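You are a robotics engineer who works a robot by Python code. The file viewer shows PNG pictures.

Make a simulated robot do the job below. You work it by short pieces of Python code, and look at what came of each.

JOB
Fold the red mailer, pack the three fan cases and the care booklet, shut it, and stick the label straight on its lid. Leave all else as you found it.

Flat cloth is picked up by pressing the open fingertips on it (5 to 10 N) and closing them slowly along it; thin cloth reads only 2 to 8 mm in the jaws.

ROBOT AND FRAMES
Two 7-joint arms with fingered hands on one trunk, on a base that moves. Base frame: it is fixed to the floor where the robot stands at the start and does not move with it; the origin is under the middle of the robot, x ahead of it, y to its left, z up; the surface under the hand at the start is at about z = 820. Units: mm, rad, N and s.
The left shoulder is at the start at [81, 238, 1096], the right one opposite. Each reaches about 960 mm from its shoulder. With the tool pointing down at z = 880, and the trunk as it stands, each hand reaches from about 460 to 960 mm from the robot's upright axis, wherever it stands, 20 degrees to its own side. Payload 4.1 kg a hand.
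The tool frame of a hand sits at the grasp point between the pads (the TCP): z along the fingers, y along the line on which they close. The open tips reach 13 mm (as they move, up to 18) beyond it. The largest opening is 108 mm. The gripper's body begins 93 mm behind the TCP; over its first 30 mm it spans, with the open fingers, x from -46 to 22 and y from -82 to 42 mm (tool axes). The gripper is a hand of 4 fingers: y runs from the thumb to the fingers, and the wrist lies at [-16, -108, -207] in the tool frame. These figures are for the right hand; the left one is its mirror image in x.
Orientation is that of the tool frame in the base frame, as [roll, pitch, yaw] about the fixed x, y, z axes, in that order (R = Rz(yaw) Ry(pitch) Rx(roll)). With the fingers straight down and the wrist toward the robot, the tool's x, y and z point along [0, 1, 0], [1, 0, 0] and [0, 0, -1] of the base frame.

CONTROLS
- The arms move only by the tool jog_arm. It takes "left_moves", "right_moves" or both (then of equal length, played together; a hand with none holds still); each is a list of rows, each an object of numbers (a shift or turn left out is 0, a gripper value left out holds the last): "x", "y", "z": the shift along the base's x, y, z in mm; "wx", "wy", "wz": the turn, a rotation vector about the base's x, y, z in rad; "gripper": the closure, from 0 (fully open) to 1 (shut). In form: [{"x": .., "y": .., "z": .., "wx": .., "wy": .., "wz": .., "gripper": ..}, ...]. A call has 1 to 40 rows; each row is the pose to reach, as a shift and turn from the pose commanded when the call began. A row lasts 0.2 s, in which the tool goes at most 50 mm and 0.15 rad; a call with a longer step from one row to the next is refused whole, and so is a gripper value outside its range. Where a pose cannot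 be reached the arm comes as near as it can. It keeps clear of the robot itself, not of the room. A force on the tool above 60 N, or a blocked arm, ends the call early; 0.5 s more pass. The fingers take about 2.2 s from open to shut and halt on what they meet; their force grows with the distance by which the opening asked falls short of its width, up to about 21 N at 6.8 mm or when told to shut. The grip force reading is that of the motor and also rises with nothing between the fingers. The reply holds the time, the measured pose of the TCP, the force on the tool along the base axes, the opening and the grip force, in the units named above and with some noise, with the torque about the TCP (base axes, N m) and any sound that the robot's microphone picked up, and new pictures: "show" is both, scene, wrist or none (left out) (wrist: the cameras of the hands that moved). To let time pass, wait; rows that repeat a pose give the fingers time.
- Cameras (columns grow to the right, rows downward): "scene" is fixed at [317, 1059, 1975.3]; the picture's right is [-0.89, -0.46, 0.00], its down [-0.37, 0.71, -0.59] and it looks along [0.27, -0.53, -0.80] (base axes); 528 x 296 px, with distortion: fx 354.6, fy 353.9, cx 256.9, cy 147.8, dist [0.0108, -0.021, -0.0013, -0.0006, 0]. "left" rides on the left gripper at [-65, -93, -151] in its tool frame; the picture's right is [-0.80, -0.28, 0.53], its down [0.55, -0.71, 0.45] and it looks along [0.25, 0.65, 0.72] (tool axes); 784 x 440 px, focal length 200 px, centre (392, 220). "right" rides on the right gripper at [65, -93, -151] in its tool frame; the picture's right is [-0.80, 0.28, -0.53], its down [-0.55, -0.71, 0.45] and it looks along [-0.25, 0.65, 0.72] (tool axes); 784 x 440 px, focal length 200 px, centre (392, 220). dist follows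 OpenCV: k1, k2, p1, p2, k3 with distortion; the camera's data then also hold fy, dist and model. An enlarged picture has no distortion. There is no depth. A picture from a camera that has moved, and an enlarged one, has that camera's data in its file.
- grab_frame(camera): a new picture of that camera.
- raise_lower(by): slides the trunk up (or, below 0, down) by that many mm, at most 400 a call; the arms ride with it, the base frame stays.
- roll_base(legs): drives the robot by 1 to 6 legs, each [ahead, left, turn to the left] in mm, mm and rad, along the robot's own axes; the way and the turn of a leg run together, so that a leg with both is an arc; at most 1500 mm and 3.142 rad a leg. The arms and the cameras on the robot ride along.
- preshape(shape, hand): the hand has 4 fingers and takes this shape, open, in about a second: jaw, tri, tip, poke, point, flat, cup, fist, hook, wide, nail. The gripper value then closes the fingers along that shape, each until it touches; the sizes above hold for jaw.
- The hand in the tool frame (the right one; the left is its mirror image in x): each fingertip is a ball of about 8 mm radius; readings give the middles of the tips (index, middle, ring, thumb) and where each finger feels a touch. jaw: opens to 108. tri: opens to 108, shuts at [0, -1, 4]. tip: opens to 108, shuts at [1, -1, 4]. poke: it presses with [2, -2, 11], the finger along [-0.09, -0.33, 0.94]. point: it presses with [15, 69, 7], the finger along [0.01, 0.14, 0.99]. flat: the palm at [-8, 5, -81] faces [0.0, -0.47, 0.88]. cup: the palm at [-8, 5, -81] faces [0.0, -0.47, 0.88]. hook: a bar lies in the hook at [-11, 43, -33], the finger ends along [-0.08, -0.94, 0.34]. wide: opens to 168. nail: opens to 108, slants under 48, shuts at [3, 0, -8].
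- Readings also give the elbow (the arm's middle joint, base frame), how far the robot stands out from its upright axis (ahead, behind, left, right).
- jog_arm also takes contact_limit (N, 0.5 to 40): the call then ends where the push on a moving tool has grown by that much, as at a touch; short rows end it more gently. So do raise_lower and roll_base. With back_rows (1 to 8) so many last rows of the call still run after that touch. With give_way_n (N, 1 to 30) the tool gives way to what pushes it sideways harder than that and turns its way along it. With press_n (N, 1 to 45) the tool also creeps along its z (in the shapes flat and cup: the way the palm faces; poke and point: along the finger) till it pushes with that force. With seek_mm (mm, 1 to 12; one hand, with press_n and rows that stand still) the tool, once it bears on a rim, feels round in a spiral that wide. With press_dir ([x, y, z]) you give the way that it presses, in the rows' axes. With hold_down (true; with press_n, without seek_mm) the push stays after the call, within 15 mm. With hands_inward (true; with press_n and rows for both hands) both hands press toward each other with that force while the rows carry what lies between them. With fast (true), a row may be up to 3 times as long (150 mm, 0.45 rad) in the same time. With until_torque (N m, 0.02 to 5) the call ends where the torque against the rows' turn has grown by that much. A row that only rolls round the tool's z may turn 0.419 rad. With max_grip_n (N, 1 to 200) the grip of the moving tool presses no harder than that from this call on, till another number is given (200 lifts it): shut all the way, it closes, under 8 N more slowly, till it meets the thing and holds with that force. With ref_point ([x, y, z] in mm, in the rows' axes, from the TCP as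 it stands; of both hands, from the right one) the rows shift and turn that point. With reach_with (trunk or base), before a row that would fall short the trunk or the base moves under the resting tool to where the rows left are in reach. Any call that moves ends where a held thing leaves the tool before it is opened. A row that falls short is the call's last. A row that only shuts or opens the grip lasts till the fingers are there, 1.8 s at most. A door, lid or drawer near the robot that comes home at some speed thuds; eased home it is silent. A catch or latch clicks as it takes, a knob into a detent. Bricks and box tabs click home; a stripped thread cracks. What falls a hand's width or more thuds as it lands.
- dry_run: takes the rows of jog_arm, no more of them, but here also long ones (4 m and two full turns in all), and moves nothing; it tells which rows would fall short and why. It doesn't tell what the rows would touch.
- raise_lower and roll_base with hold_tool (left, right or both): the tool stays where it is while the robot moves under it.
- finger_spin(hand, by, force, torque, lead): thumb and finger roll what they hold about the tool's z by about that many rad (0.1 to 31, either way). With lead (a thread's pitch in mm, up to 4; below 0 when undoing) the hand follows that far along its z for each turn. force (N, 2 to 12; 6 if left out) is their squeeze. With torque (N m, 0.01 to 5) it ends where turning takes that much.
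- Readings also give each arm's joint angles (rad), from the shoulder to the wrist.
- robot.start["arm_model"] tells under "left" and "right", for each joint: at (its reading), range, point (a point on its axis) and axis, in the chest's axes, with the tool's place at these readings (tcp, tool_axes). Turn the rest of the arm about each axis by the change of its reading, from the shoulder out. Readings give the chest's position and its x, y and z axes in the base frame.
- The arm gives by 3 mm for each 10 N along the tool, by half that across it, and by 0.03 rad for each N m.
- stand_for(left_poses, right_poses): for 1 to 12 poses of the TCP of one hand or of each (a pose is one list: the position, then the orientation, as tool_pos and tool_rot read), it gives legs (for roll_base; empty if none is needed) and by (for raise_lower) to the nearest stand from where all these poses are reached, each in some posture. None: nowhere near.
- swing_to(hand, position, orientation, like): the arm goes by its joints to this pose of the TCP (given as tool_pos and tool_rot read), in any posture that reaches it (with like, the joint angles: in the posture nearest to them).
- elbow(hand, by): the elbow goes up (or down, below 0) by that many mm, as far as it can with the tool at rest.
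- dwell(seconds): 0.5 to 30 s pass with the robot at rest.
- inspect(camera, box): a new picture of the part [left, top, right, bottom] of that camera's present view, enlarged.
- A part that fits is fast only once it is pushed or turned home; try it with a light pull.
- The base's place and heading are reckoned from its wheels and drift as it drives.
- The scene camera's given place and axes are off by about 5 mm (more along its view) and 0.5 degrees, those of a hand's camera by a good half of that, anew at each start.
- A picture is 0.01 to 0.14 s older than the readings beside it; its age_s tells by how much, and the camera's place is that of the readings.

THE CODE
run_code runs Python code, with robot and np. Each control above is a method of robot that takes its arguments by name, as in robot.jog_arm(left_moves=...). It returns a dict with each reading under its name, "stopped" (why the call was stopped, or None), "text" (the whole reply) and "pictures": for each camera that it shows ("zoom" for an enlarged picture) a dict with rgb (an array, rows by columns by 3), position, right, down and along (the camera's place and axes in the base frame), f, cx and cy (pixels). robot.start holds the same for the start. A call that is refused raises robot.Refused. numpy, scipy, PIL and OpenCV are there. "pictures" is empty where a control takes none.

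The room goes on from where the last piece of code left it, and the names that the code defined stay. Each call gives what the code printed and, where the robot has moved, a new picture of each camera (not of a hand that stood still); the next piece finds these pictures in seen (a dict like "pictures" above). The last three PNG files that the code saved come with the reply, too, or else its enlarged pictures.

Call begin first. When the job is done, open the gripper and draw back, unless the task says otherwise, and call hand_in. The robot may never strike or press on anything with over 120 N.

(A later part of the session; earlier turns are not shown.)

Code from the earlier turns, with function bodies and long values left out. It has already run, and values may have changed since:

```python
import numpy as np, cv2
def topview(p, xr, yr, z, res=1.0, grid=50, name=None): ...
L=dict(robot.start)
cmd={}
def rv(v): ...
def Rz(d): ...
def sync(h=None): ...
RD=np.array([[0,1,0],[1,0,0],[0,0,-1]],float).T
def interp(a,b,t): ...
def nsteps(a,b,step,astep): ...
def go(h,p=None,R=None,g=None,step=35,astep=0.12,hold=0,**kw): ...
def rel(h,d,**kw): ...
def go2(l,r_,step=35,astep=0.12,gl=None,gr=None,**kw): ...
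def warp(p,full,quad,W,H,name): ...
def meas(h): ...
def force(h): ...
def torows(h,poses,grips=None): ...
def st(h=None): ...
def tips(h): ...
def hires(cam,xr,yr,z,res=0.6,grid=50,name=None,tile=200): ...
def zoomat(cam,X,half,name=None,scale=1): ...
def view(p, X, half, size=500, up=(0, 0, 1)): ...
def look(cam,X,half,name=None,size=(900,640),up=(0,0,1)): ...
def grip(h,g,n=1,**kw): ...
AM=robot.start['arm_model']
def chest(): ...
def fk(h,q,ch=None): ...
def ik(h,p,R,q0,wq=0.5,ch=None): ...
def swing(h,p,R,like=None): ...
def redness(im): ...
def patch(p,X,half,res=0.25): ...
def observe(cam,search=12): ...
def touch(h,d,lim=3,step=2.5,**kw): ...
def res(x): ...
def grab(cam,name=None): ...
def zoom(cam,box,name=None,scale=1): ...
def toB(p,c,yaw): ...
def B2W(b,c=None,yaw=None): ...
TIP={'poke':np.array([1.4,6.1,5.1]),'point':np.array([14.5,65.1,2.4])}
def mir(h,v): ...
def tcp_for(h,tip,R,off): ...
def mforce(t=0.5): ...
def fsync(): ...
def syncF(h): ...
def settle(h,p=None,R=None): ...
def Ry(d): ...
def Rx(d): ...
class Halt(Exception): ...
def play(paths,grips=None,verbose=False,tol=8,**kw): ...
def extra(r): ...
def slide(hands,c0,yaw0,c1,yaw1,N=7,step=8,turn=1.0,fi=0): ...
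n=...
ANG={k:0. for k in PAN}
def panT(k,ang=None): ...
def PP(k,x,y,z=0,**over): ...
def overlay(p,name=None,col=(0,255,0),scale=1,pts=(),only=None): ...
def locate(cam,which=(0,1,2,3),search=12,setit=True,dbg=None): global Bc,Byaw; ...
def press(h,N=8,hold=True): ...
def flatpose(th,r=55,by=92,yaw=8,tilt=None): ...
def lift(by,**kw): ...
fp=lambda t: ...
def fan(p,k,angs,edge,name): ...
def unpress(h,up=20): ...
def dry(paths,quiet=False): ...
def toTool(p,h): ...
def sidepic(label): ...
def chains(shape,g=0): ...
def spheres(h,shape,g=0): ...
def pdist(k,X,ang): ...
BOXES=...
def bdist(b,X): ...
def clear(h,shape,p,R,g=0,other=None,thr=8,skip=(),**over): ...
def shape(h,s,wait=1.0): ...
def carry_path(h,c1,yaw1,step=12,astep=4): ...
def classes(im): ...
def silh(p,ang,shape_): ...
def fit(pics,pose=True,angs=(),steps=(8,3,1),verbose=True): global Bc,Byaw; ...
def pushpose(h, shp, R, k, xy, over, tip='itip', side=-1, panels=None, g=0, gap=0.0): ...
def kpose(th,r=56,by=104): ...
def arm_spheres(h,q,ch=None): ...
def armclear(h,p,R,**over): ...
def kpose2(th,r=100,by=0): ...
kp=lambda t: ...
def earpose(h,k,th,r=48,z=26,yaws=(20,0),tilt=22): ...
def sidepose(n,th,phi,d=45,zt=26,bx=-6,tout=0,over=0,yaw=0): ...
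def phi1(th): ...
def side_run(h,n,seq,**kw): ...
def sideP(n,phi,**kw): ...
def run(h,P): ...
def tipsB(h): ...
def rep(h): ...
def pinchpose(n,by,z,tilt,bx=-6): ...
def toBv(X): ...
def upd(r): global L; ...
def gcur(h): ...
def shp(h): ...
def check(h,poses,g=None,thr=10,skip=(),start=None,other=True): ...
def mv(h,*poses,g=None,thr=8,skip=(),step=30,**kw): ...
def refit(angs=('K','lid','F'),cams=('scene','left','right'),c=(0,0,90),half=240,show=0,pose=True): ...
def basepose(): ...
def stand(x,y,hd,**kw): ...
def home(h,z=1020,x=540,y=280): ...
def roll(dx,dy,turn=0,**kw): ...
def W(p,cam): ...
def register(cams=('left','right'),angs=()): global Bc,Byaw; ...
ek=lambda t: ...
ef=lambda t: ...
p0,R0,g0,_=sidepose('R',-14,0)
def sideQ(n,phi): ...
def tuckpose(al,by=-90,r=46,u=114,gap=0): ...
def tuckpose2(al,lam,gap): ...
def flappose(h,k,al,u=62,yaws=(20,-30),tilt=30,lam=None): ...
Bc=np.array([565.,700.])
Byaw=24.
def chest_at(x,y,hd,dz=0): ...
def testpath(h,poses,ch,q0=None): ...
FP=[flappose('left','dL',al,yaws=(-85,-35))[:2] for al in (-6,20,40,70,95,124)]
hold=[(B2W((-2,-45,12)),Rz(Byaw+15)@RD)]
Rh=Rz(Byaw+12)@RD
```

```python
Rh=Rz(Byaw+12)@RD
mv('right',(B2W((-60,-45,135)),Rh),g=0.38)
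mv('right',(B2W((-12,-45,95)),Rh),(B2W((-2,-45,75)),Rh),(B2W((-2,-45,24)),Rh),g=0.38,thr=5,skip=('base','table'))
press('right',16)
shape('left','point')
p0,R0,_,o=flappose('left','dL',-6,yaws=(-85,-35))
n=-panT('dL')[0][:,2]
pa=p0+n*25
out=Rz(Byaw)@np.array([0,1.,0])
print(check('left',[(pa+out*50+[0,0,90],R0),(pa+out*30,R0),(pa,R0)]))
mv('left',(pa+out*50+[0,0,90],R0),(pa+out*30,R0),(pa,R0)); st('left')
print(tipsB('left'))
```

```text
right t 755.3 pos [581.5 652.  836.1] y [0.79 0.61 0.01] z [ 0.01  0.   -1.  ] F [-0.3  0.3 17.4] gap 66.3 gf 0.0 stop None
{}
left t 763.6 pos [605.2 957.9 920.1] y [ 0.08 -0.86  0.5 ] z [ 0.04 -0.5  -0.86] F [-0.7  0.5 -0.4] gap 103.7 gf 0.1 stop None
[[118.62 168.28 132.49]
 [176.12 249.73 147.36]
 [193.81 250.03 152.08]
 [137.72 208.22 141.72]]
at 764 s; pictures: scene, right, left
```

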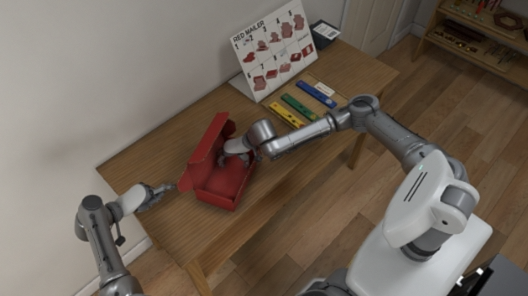

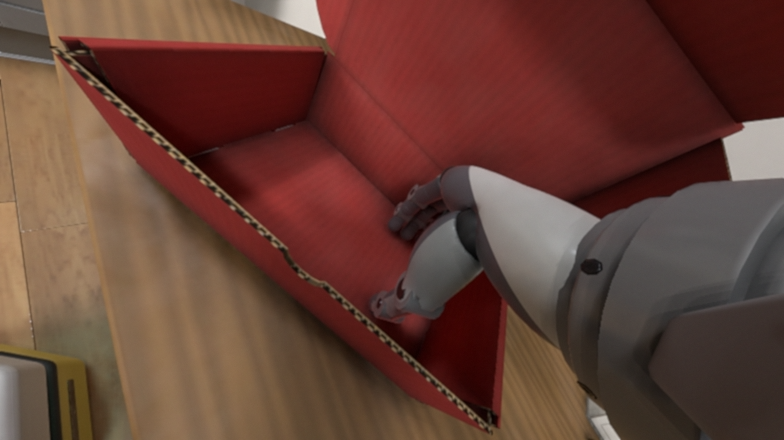

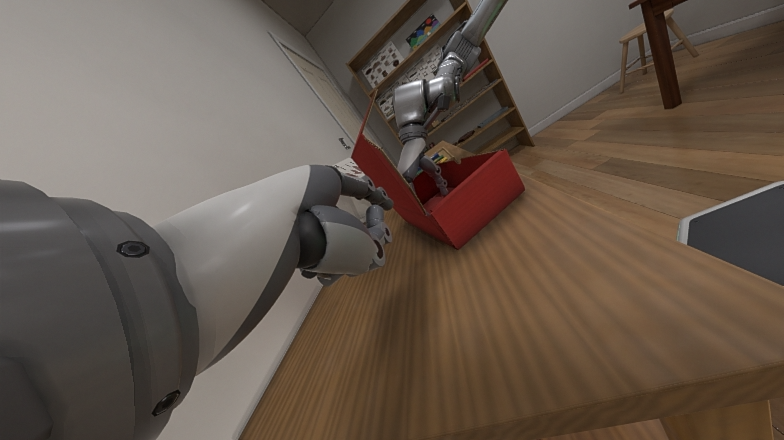

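```python
look('right',B2W((0,120,20)),110,'a.png')
als=[-6,2,10,18,26,34,42,50,58,66,72]
P=[flappose('left','dL',a,yaws=(-85,-35))[:3] for a in als]
print(dry({'left':[x[:2] for x in P]}))
run('left',P); st('left'); st('right')
v=look('right',PP('dL',207,150,dL=70),130); overlay(v,'b.png')
v=look('scene',B2W((30,60,100)),220,'c.png')
```

```text
dry: every row is in reach
True
left t 766.5 pos [509.8 892.1 921.3] y [ 0.47 -0.72  0.5 ] z [ 0.27 -0.42 -0.86] F [ 0.   2.6 -0.7] gap 0.1 gf 0.0 stop None
right t 766.5 pos [580.2 651.4 835.4] y [0.79 0.61 0.01] z [ 0.01  0.   -1.  ] F [-0.1 -3.  16.2] gap 65.6 gf 0.0 stop None
at 767 s; pictures: scene, left, a.png, b.png, c.png
```

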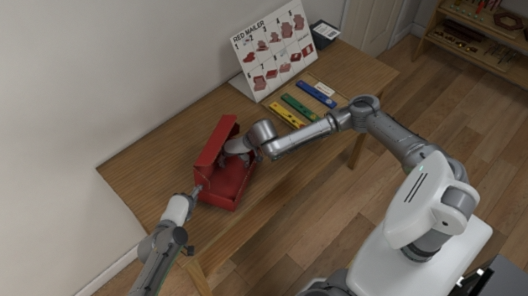

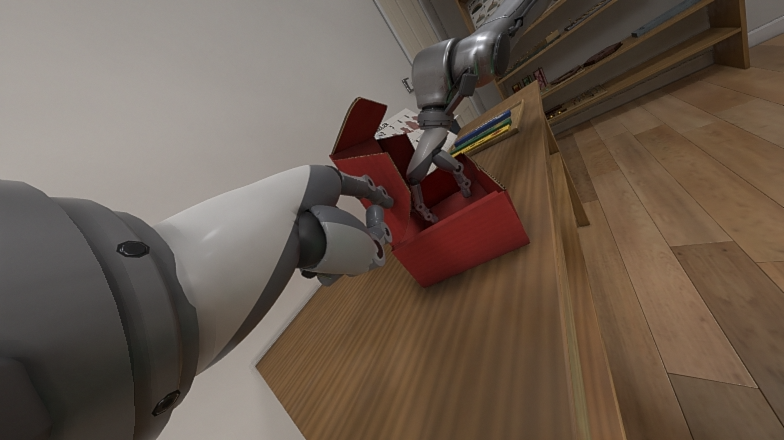

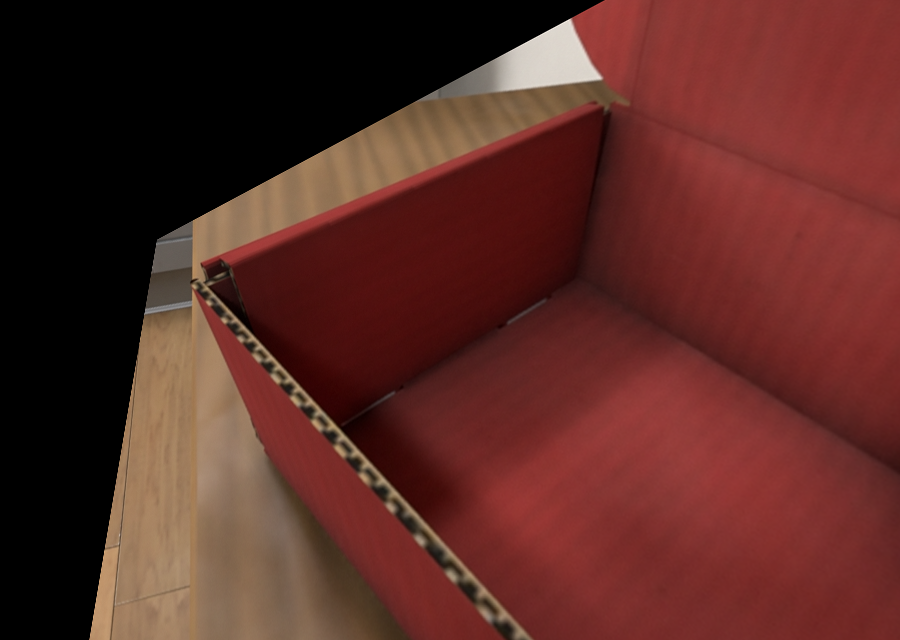

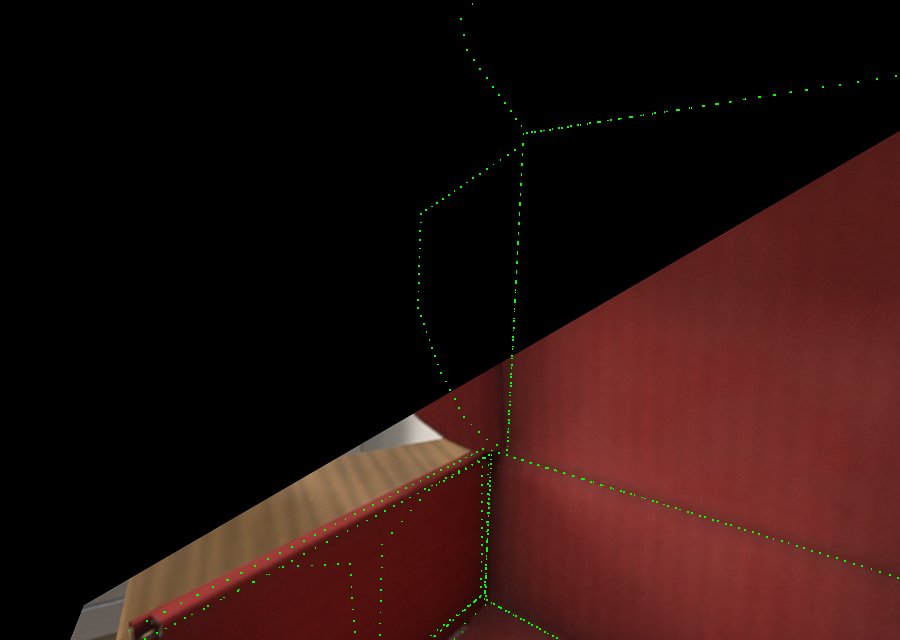

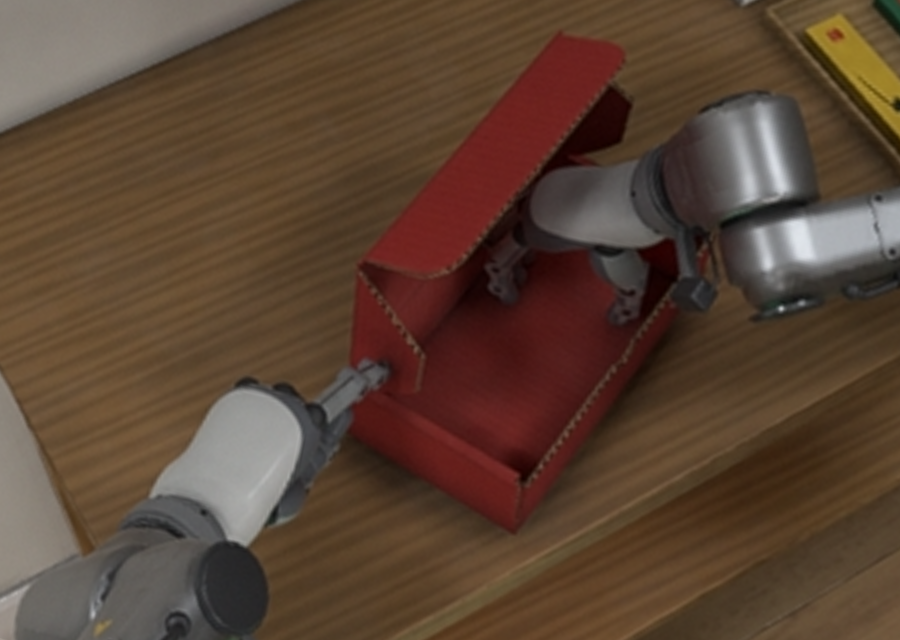

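```python
print(tipsB('left')[0], toBv(flappose('left','dL',72,yaws=(-85,-35))[0]+flappose('left','dL',72,yaws=(-85,-35))[1]@mir('left',TIP['point'])-B2W((0,0,0))))
als=[80,88,95,102,108,114,119,124,124]
P=[flappose('left','dL',a,yaws=(-85,-35))[:3] for a in als]
run('left',P); st('left'); st('right')
v=look('scene',B2W((30,60,100)),220,'a.png')
P=[flappose('left','dL',a,yaws=(-85,-35),lam=l)[:3] for a,l in [(116,-5),(108,-3),(100,-1),(90,0),(80,0),(70,0),(60,0)]]
run('left',P); st('left')
ANG['dL']=89
v=look('scene',B2W((30,60,100)),220); fan(v,'dL',range(70,111,10),[(281,117.5),(255,181.5),(206,181.5)],'b.png')
refit(('K','lid'),cams=('scene','left'),pose=True)
v=look('scene',B2W((30,60,100)),220); overlay(v,'c.png')
```

```text
[ 30.83 138.2  135.85] [-767.43 -252.48 -691.96]
left t 768.8 pos [521.1 845.8 932.2] y [ 0.69 -0.52  0.5 ] z [ 0.4  -0.3  -0.86] F [-1.7  1.2  0. ] gap 0.1 gf 0.0 stop None
right t 768.8 pos [581.3 651.5 835.2] y [0.79 0.61 0.  ] z [ 0.  0. -1.] F [ 1.2 -2.7 14.5] gap 63.1 gf 1.3 stop None
left t 770.9 pos [522.7 904.7 925.3] y [ 0.41 -0.76  0.5 ] z [ 0.24 -0.44 -0.87] F [-0.3  0.2  0. ] gap 103.9 gf 0.0 stop None
fit [560.  697.4] 25.1 {'K': 86.6, 'lid': 0.0}
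at 771 s; pictures: scene, left, a.png, b.png, c.png
```

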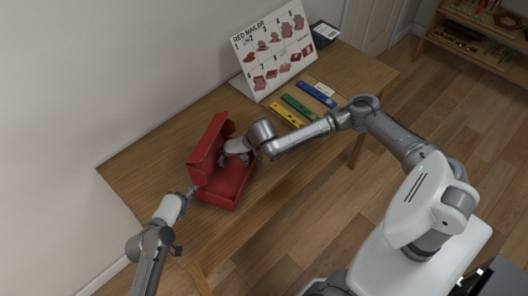

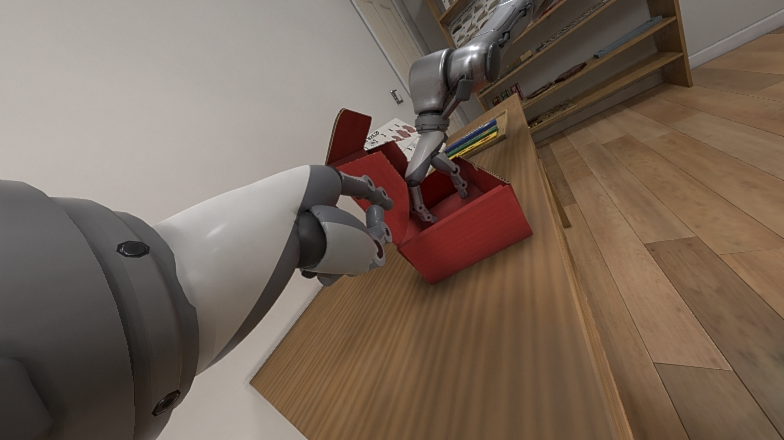

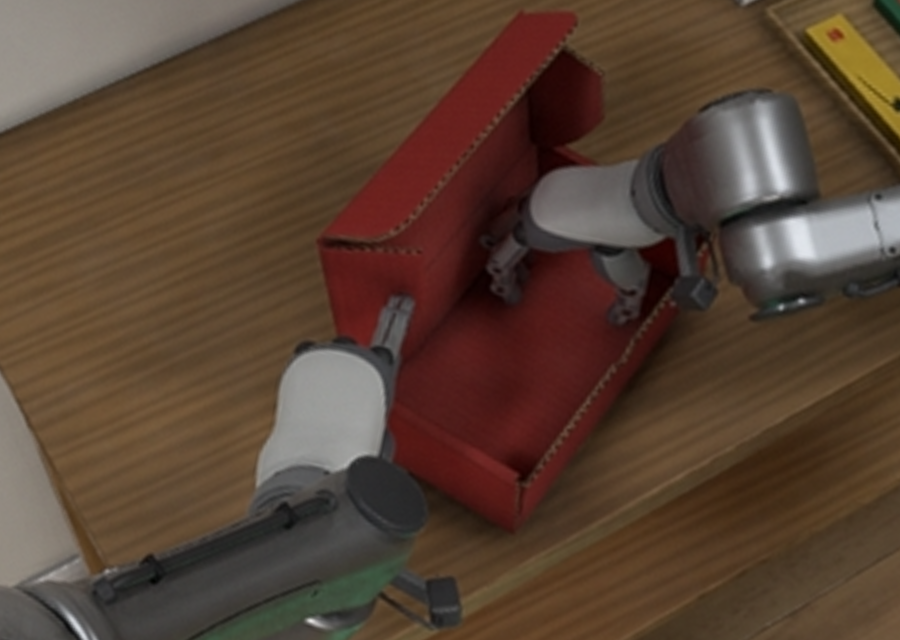

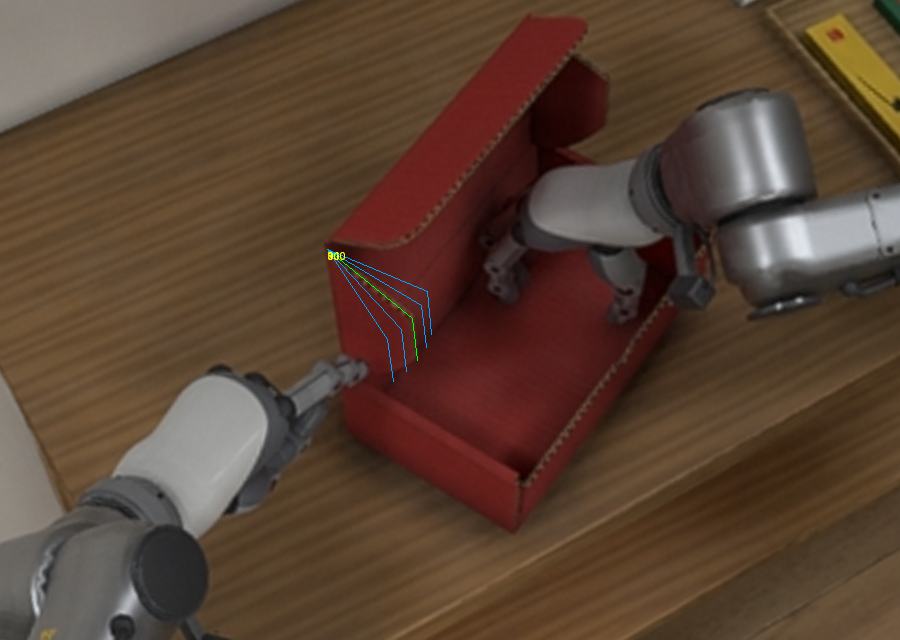

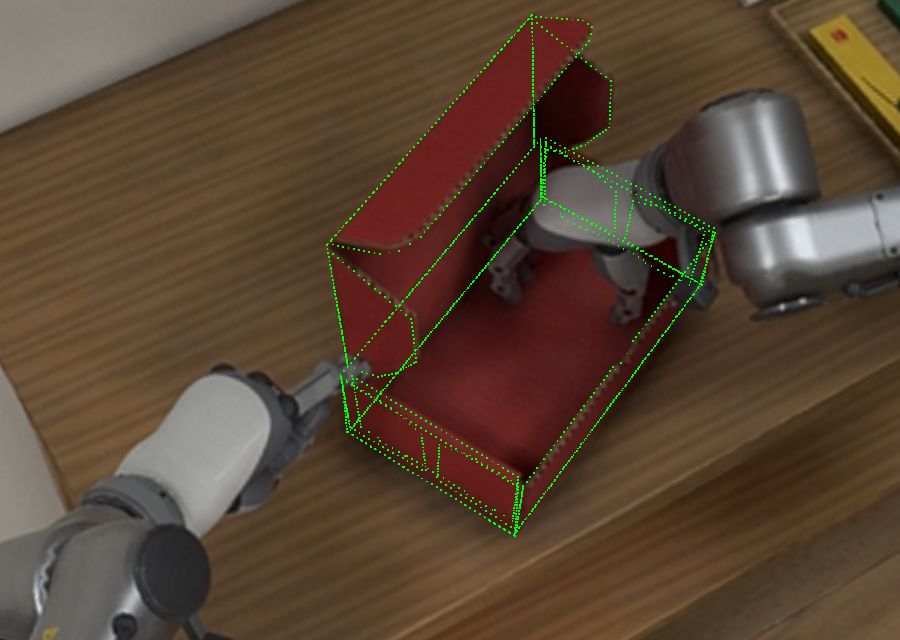

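```python
ANG['dL']=89
p,R=cmd['left']; out=Rz(Byaw)@np.array([0,1.,0])
mv('left',(p+out*50,R),thr=4)
mv('left',home('left',z=1030,x=530)); shape('left','jaw')
unpress('right',up=55)
mv('right',(B2W((-12,-45,95)),Rh),(B2W((-60,-45,135)),Rh),thr=5)
mv('right',home('right',z=1020,x=540),g=0)
refit(('K','lid'),show=0)
t=topview(hires('scene') if False else zoom('scene',[230,60,370,150]),(430,800),(20,400),840,res=0.5,grid=50,name='a.png')
look('right',[600,200,840],200,'b.png')
```

```text
fit [559.2 696.6] 25.0 {'K': 86.2, 'lid': -0.4}
at 783 s; pictures: scene, right, left, a.png, b.png
```

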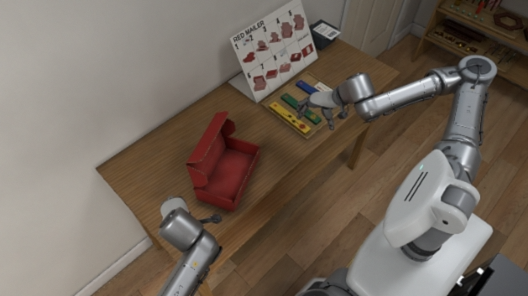

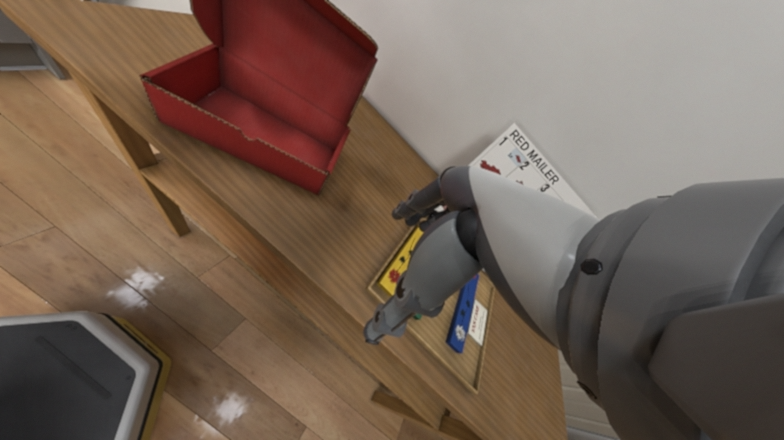

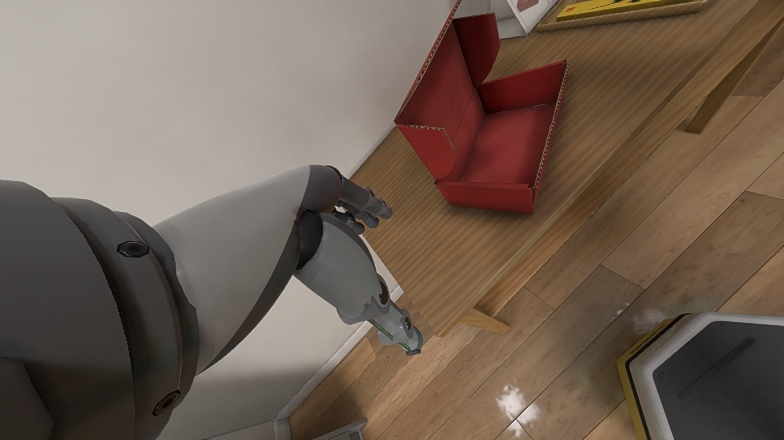

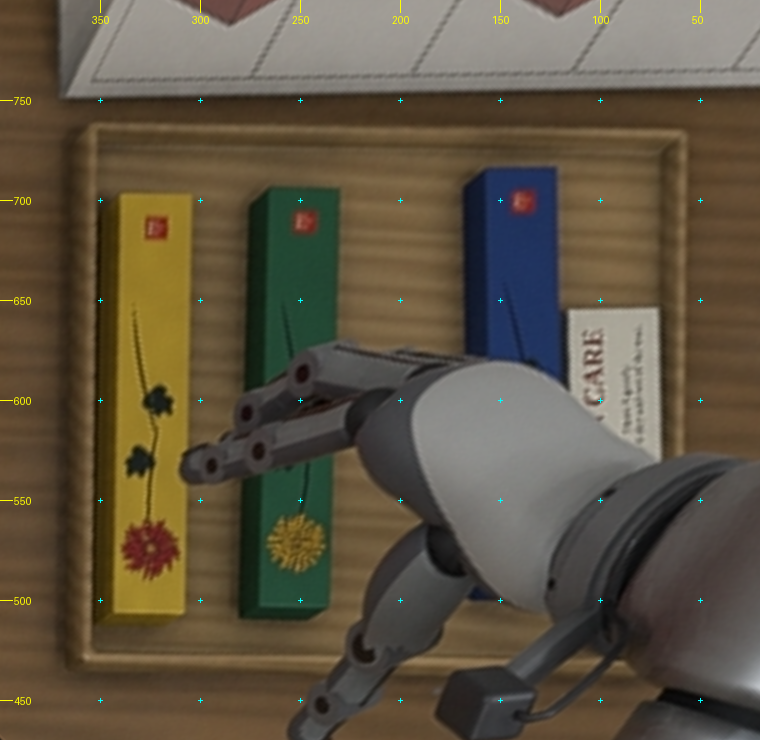

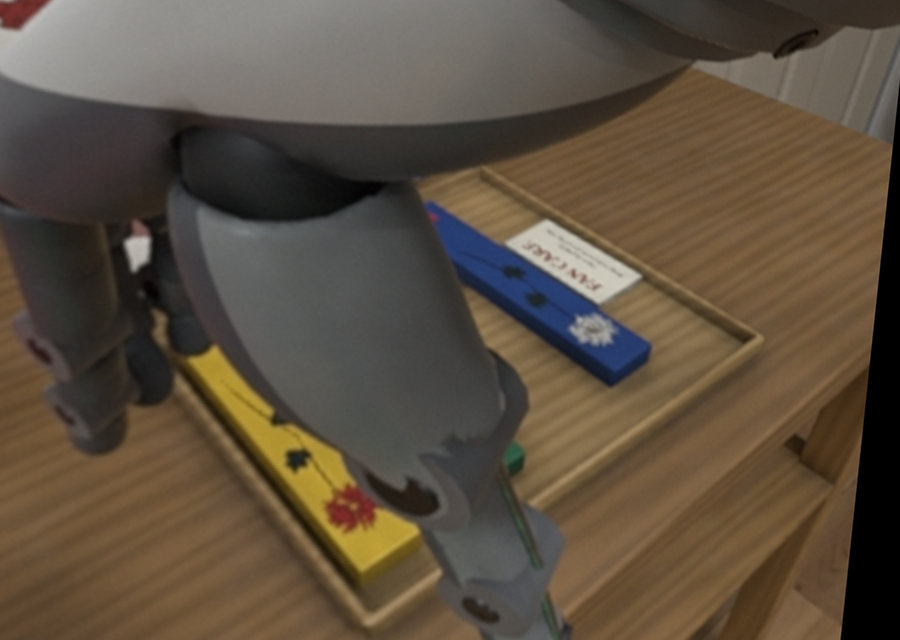

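```python
R90=Rz(90)@RD
mv('right',([560,380,990],Rz(50)@RD),([590,300,960],R90))
st('right')
V1=look('right',[600,200,835],190,'a.png',size=(1000,760))
f1=grab('right')
topview(V1,(460,760),(40,380),840,res=0.4,grid=50,name='b.png')
```

```text
right t 786.2 pos [590.  299.1 958.4] y [ 0.  1. -0.] z [-0. -0. -1.] F [ 0.2 -0.2  0.8] gap 104.8 gf 0.0 stop None
at 786 s; pictures: scene, right, a.png, b.png
```

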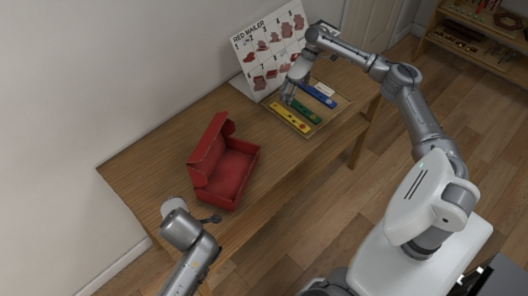

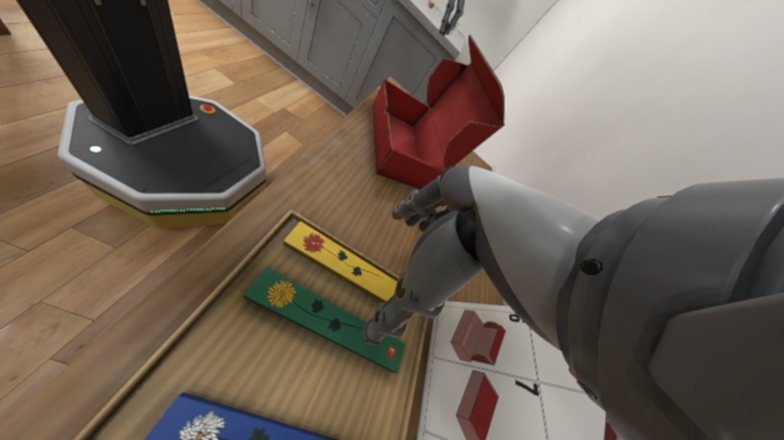

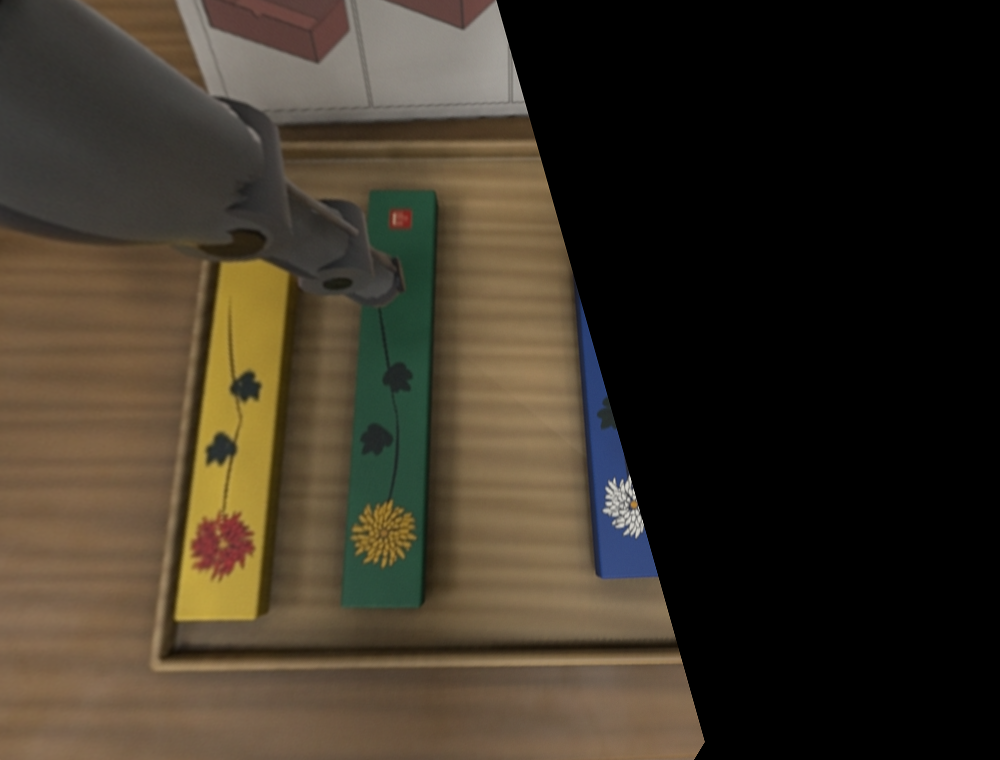

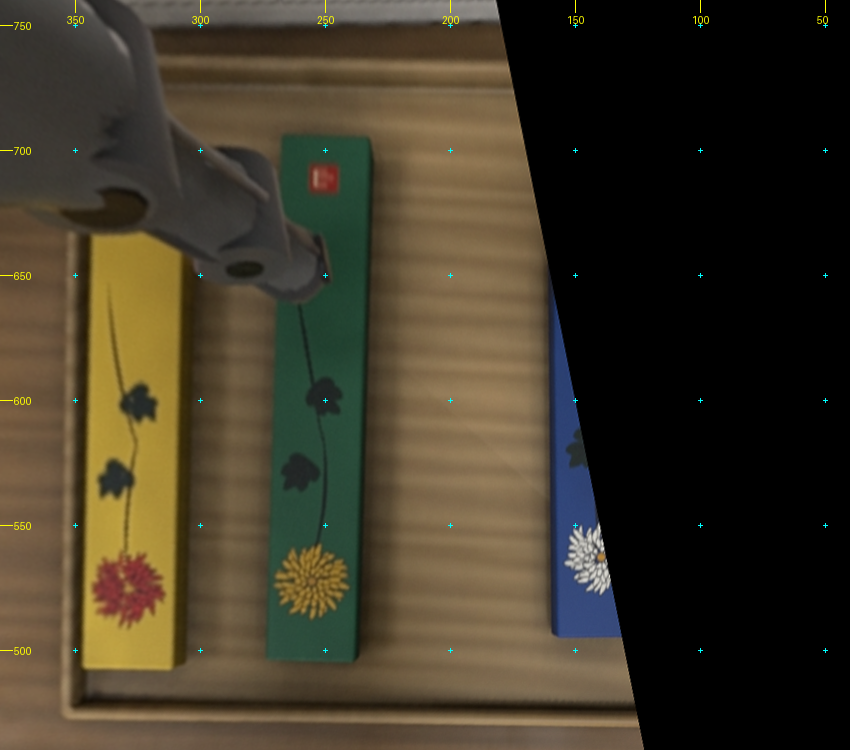

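```python
mv('right',([590,150,960],R90))
V2=look('right',[600,190,835],200,'a.png',size=(1000,760))
topview(V2,(460,760),(40,380),840,res=0.4,grid=50,name='b.png')
V2b=look('right',[600,95,828],80,'c.png',size=(1000,760))
```

```text
dry: right hand would fall short: row 1 (row 1: the arm is stretched; short by 47.0 mm and 0.0 rad; no clear posture reaches the last pose from here; it does with the base 100.0 mm ahead and 0.0 to the left; it does with the tool turned by [-0.157, -0.506, 0.0] rad about the base axes; with reach_with the robot looks for a place from which the rows are in reach)
Traceback (most recent call last):
  File "code116", line 1, in <module>
    mv('right',([590,150,960],R90))
    ~~^^^^^^^^^^^^^^^^^^^^^^^^^^^^^
  File "code78", line 21, in mv
    if not dry({h:poses},quiet=True): raise Halt('dry')
                                      ^^^^^^^^^^^^^^^^^
Halt: dry
at 786 s; pictures: scene
```

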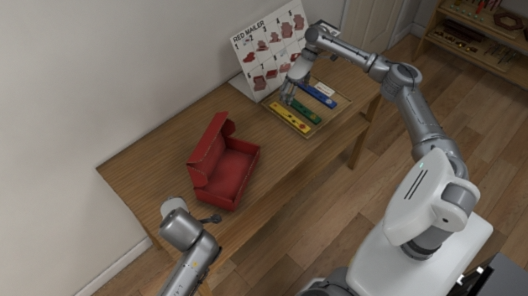

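```python
tg=[([600,325,835],R90),([600,250,835],R90),([610,140,835],R90),([600,90,830],R90),([600,90,960],R90),([600,90,830],RD),(B2W((-50,0,140)),Rz(Byaw)@RD),(B2W((0,0,12)),Rz(Byaw)@RD)]
tg=[(np.array(p,float),R) for p,R in tg]
for c in [(-40,540,0),(-60,500,0),(-60,560,-10),(-80,450,0),(-50,450,10)]:
    o,q=testpath('right',tg,chest_at(*c)); print(c,[(float(a),b,d) for a,b,d in o])
for g in (0.66,0.55):
  for bx in (-30,-20,-10,0,10,20,30):
    print(g,bx,[ (t,clear('right','jaw',B2W((bx,0,14)),Rz(Byaw)@Ry(-t)@RD,g,thr=6,skip=('base','table'))) for t in (0,-15)])
print(chains('jaw',0.66))
```

```text
(-40, 540, 0) [(0.0, 6, 0.9), (0.0, 6, 0.83), (0.0, 6, 0.67), (0.0, 6, 0.61), (0.0, 6, 0.49), (0.0, 6, 0.71), (0.0, 6, 0.14), (0.0, 2, 0.37)]
(-60, 500, 0) [(0.0, 6, 0.9), (0.0, 6, 0.84), (0.0, 6, 0.69), (0.0, 6, 0.64), (0.0, 6, 0.51), (0.0, 6, 0.7), (0.0, 6, 0.22), (0.0, 2, 0.3)]
(-60, 560, -10) [(0.0, 6, 0.79), (0.0, 6, 0.71), (0.0, 6, 0.52), (0.0, 6, 0.42), (0.0, 6, 0.34), (0.0, 6, 0.72), (0.0, 2, 0.22), (0.0, 2, 0.22)]
(-80, 450, 0) [(0.0, 6, 0.91), (0.0, 6, 0.85), (0.0, 6, 0.72), (0.0, 6, 0.67), (0.0, 6, 0.55), (0.0, 6, 0.68), (0.0, 2, 0.23), (0.0, 2, 0.2)]
(-50, 450, 10) [(0.0, 4, 0.76), (0.0, 4, 0.79), (0.0, 6, 0.85), (0.0, 6, 0.81), (0.0, 6, 0.68), (0.0, 4, 0.53), (0.0, 6, 0.15), (0.0, 2, 0.36)]
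0.66 -30 [(0, {'F': ('t1', -12.0)}), (-15, {'F': ('t1', -0.3)})]
0.66 -20 [(0, {'F': ('t1', -2.4)}), (-15, {})]
0.66 -10 [(0, {}), (-15, {})]
0.66 0 [(0, {}), (-15, {})]
0.66 10 [(0, {}), (-15, {'K': ('m0', -2.0), 'lid': ('m0', 0.8)})]
0.66 20 [(0, {'K': ('m0', -2.3), 'lid': ('m0', 3.7)}), (-15, {'K': ('m0', -10.6), 'lid': ('m0', -9.0)})]
0.66 30 [(0, {'K': ('m1', -10.2), 'lid': ('m0', -5.5)}), (-15, {'K': ('m1', -10.0), 'lid': ('palm', -10.7), 'tuck': ('wrist', -1.8)})]
0.55 -30 [(0, {'F': ('t1', -11.1)}), (-15, {'F': ('t1', -5.5)})]
0.55 -20 [(0, {'F': ('t1', -5.2)}), (-15, {'F': ('t1', 4.5)})]
0.55 -10 [(0, {'F': ('t1', 4.8)}), (-15, {})]
0.55 0 [(0, {}), (-15, {'K': ('m0', 3.9)})]
0.55 10 [(0, {'K': ('m0', 3.5)}), (-15, {'K': ('m0', -6.0), 'lid': ('m0', -0.5)})]
0.55 20 [(0, {'K': ('m0', -6.5), 'lid': ('m0', 1.0)}), (-15, {'K': ('i0', -10.7), 'lid': ('m0', -9.7)})]
0.55 30 [(0, {'K': ('i1', -10.2), 'lid': ('m0', -7.2)}), (-15, {'K': ('i1', -9.7), 'lid': ('palm', -10.7), 'tuck': ('wrist', -1.8)})]
{'i': [(12, 33, -85), (10, 42.4, -38), (9, 35.8, -11), (8, 26.124999999999996, 4.3)], 'm': [(-11, 34, -85), (-10, 47.0, -40), (-10, 37.8, -12), (-10, 26.124999999999996, 4)], 'r': [(-33, 28, -88), (-30, 40.699999999999996, -42), (-29, 35.8, -15), (-28, 26.549999999999997, 0)], 't': [(8, -28, -105), (2.3000000000000003, -44.9, -55), (0.30000000000000027, -39.949999999999996, -20), (-1.4749999999999996, -27.4, 2.5)]}
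at 786 s; pictures: none, as the robot has not moved
```

```python
stand(-50,520,0,hold_tool='both'); st('left'); st('right')
register()
mv('right',([590,150,960],R90))
V2=look('right',[600,190,835],200,'a.png',size=(1000,760))
topview(V2,(460,760),(40,380),840,res=0.4,grid=50,name='b.png')
V2b=look('right',[600,95,828],80,'c.png',size=(1000,760))
```

```text
base [-45.46 513.92   0.  ] -0.3 None
left t 790.7 pos [ 430.2  955.8 1025.5] y [ 0.96 -0.29 -0.  ] z [-0.  0. -1.] F [-0.1  0.6  1.2] gap 104.3 gf 0.0 stop None
right t 790.7 pos [588.  290.1 957.9] y [ 0.    1.   -0.01] z [-0.   -0.01 -1.  ] F [-0.2 -0.7  0.2] gap 104.8 gf 0.0 stop None
fit [559.2 698.2] 25.0 {}
fit [558.8 696.2] 25.3 {}
scene shift [0.4 2. ] -0.28  table edge x at box: 418.54895771691173
at 792 s; pictures: scene, right, left, a.png, b.png, c.png
```

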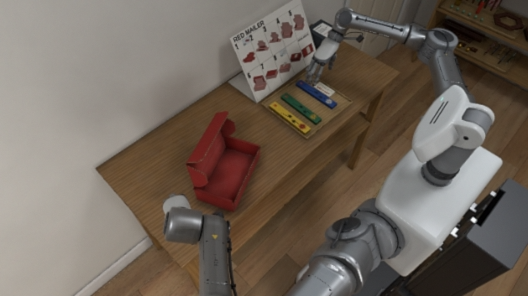

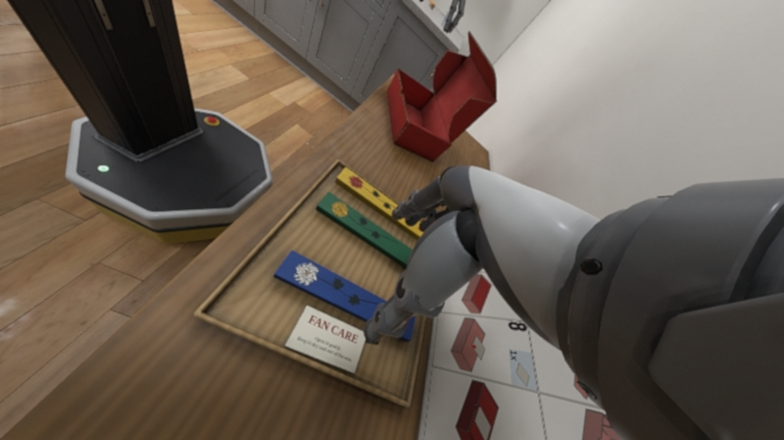

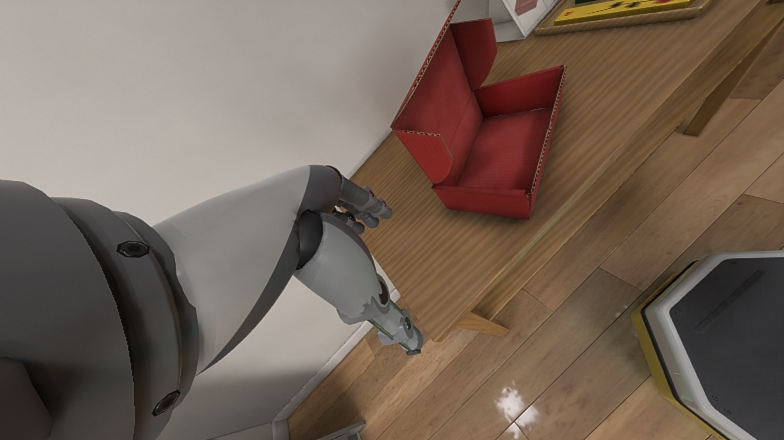

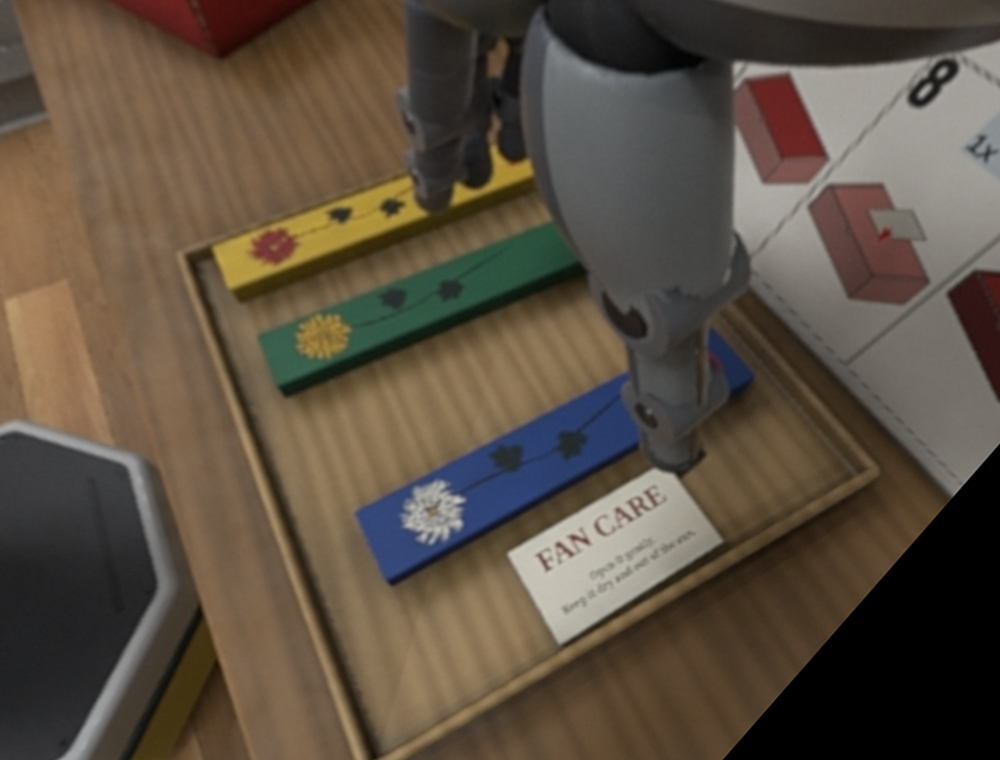

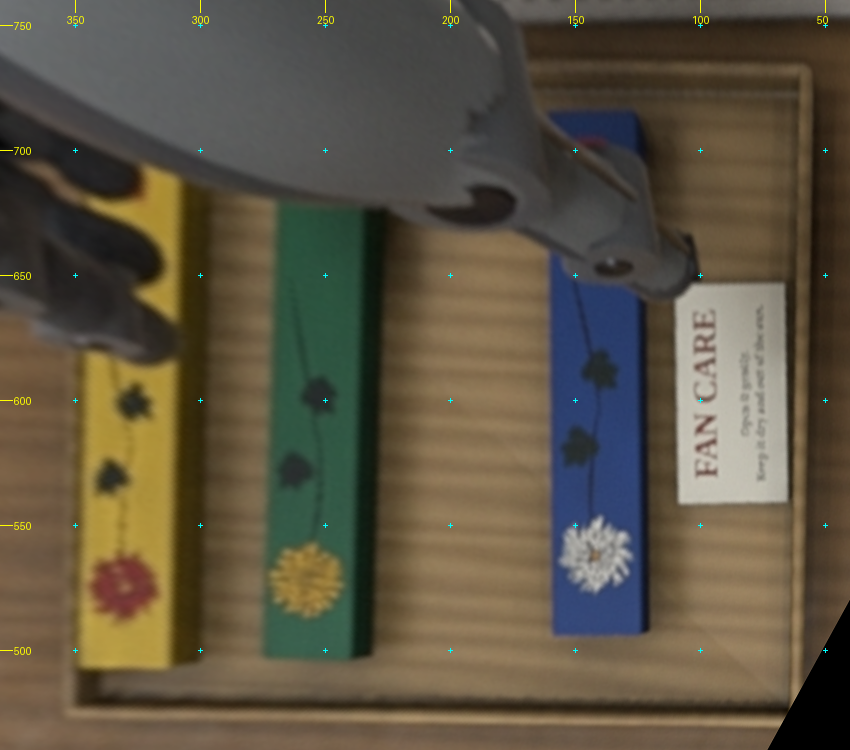

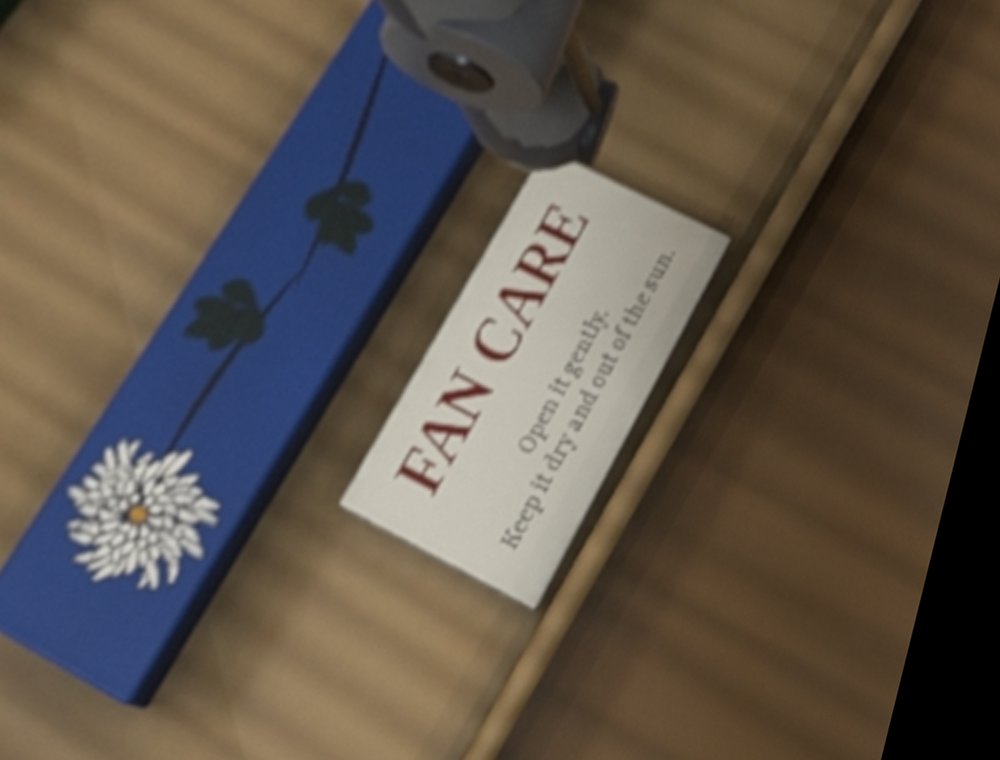

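```python
BOXES['tray']=([470,55,820],[737,357,841])
def casepose(c,ang,z):
    R=Rz(90+ang)@RD@Ry(0)
    return np.r_[c,z]-R@np.array([-3,0,0.])*[1,1,0],R
p,R=casepose([601.5,254],-1.4,875)
mv('right',(p+[0,0,40],R),(p,R),g=0.52)
look('right',[601,254,840],130,'a.png')
go('right',p-[0,0,22],step=10); settle() if False else None
fsync(); touch('right',[0,0,-20],lim=2.5); st('right'); print(tips('right')); print(L.get('right_touch'))
look('right',[601,254,840],90,'b.png')
```

```text
right t 797.9 pos [600.4 252.5 837.6] y [0.02 1.   0.  ] z [ 0.  0. -1.] F [ 0.7  0.1 -0.1] gap 51.8 gf 0.1 stop stopped in row 7 (right hand): the force on the tool changed by as much as was asked; the commanded pose now lies on the row's line, as far along as the tool got
[[592.77 285.83 832.61]
 [610.88 286.11 834.03]
 [628.18 286.6  837.45]
 [603.36 218.33 835.08]]
None
at 798 s; pictures: scene, right, a.png, b.png
```

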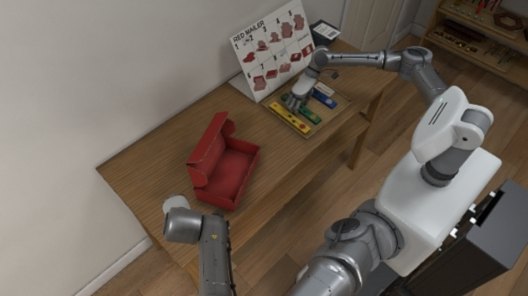

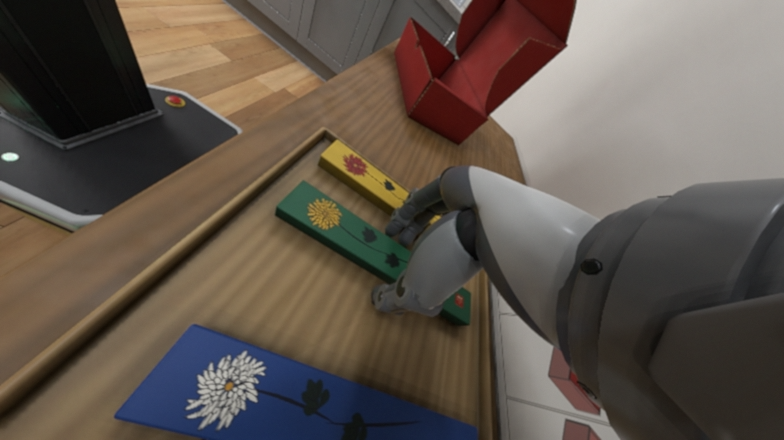

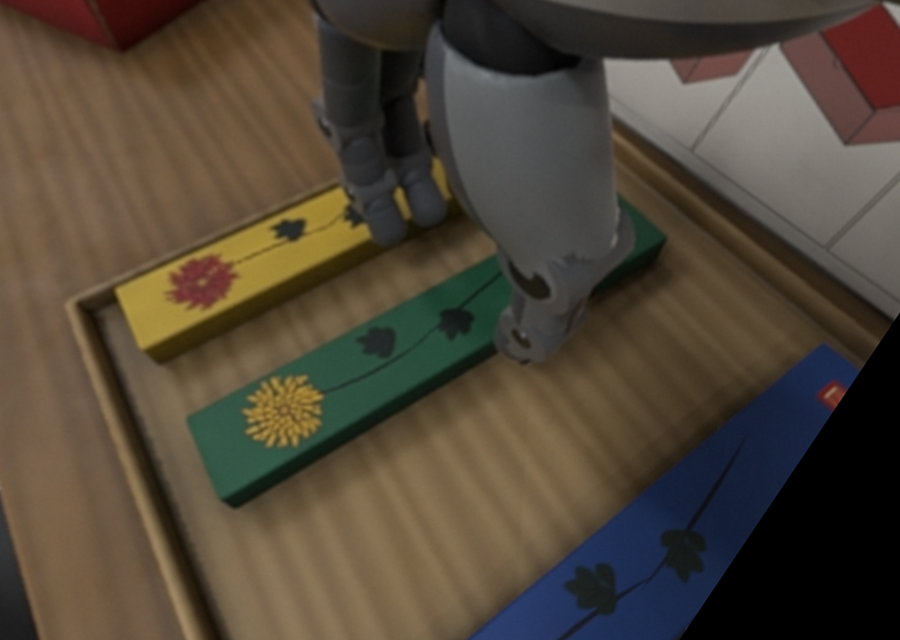

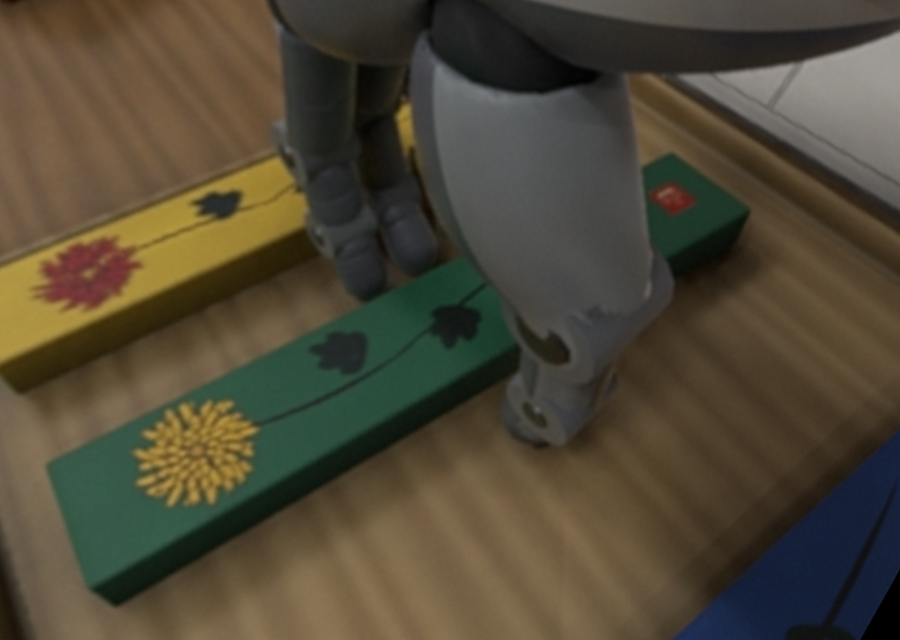

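```python
p,R=casepose([601.5,254],-1.4,839.5)
go('right',p,R,step=5,hold=1)
grip('right',1,3,max_grip_n=12); st('right'); print(tips('right'),L.get('right_touch'))
go('right',p+[0,0,12],step=6); go('right',p+[0,0,50],step=15)
r=upd(robot.dwell(seconds=1)); st('right'); print(mforce('right'))
look('right',p+[0,0,50],130,'a.png')
look('scene',p+[0,0,50],160,'b.png')
```

```text
right t 800.0 pos [597.5 253.2 840.3] y [0.03 1.   0.  ] z [ 0.  0. -1.] F [-0.4 -0.4  0.2] gap 32.4 gf 12.0 stop None
[[588.57 274.02 837.14]
 [608.   274.92 836.67]
 [625.45 272.86 840.58]
 [599.55 226.62 836.83]] [[8.9, 15.7, 2.7], [-9.3, 16.7, 4.4], [-26.9, 15.1, -0.2], [-2.2, -19.7, 3.2]]
right t 803.0 pos [597.1 256.1 889.3] y [0.03 1.   0.  ] z [ 0.  0. -1.] F [-0.5  0.  -0.8] gap 31.8 gf 11.7 stop None
Traceback (most recent call last):
  File "code120", line 5, in <module>
    r=upd(robot.dwell(seconds=1)); st('right'); print(mforce('right'))
                                                      ~~~~~~^^^^^^^^^
  File "code20", line 9, in mforce
    r=upd(robot.dwell(seconds=t)); return {h:WB.T@np.array(r[h+'_mean force']) for h in('left','right')}
          ~~~~~~~~~~~^^^^^^^^^^^
Refused: "right" is not a number from 0.5 to 30
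at 803 s; pictures: scene, right
```

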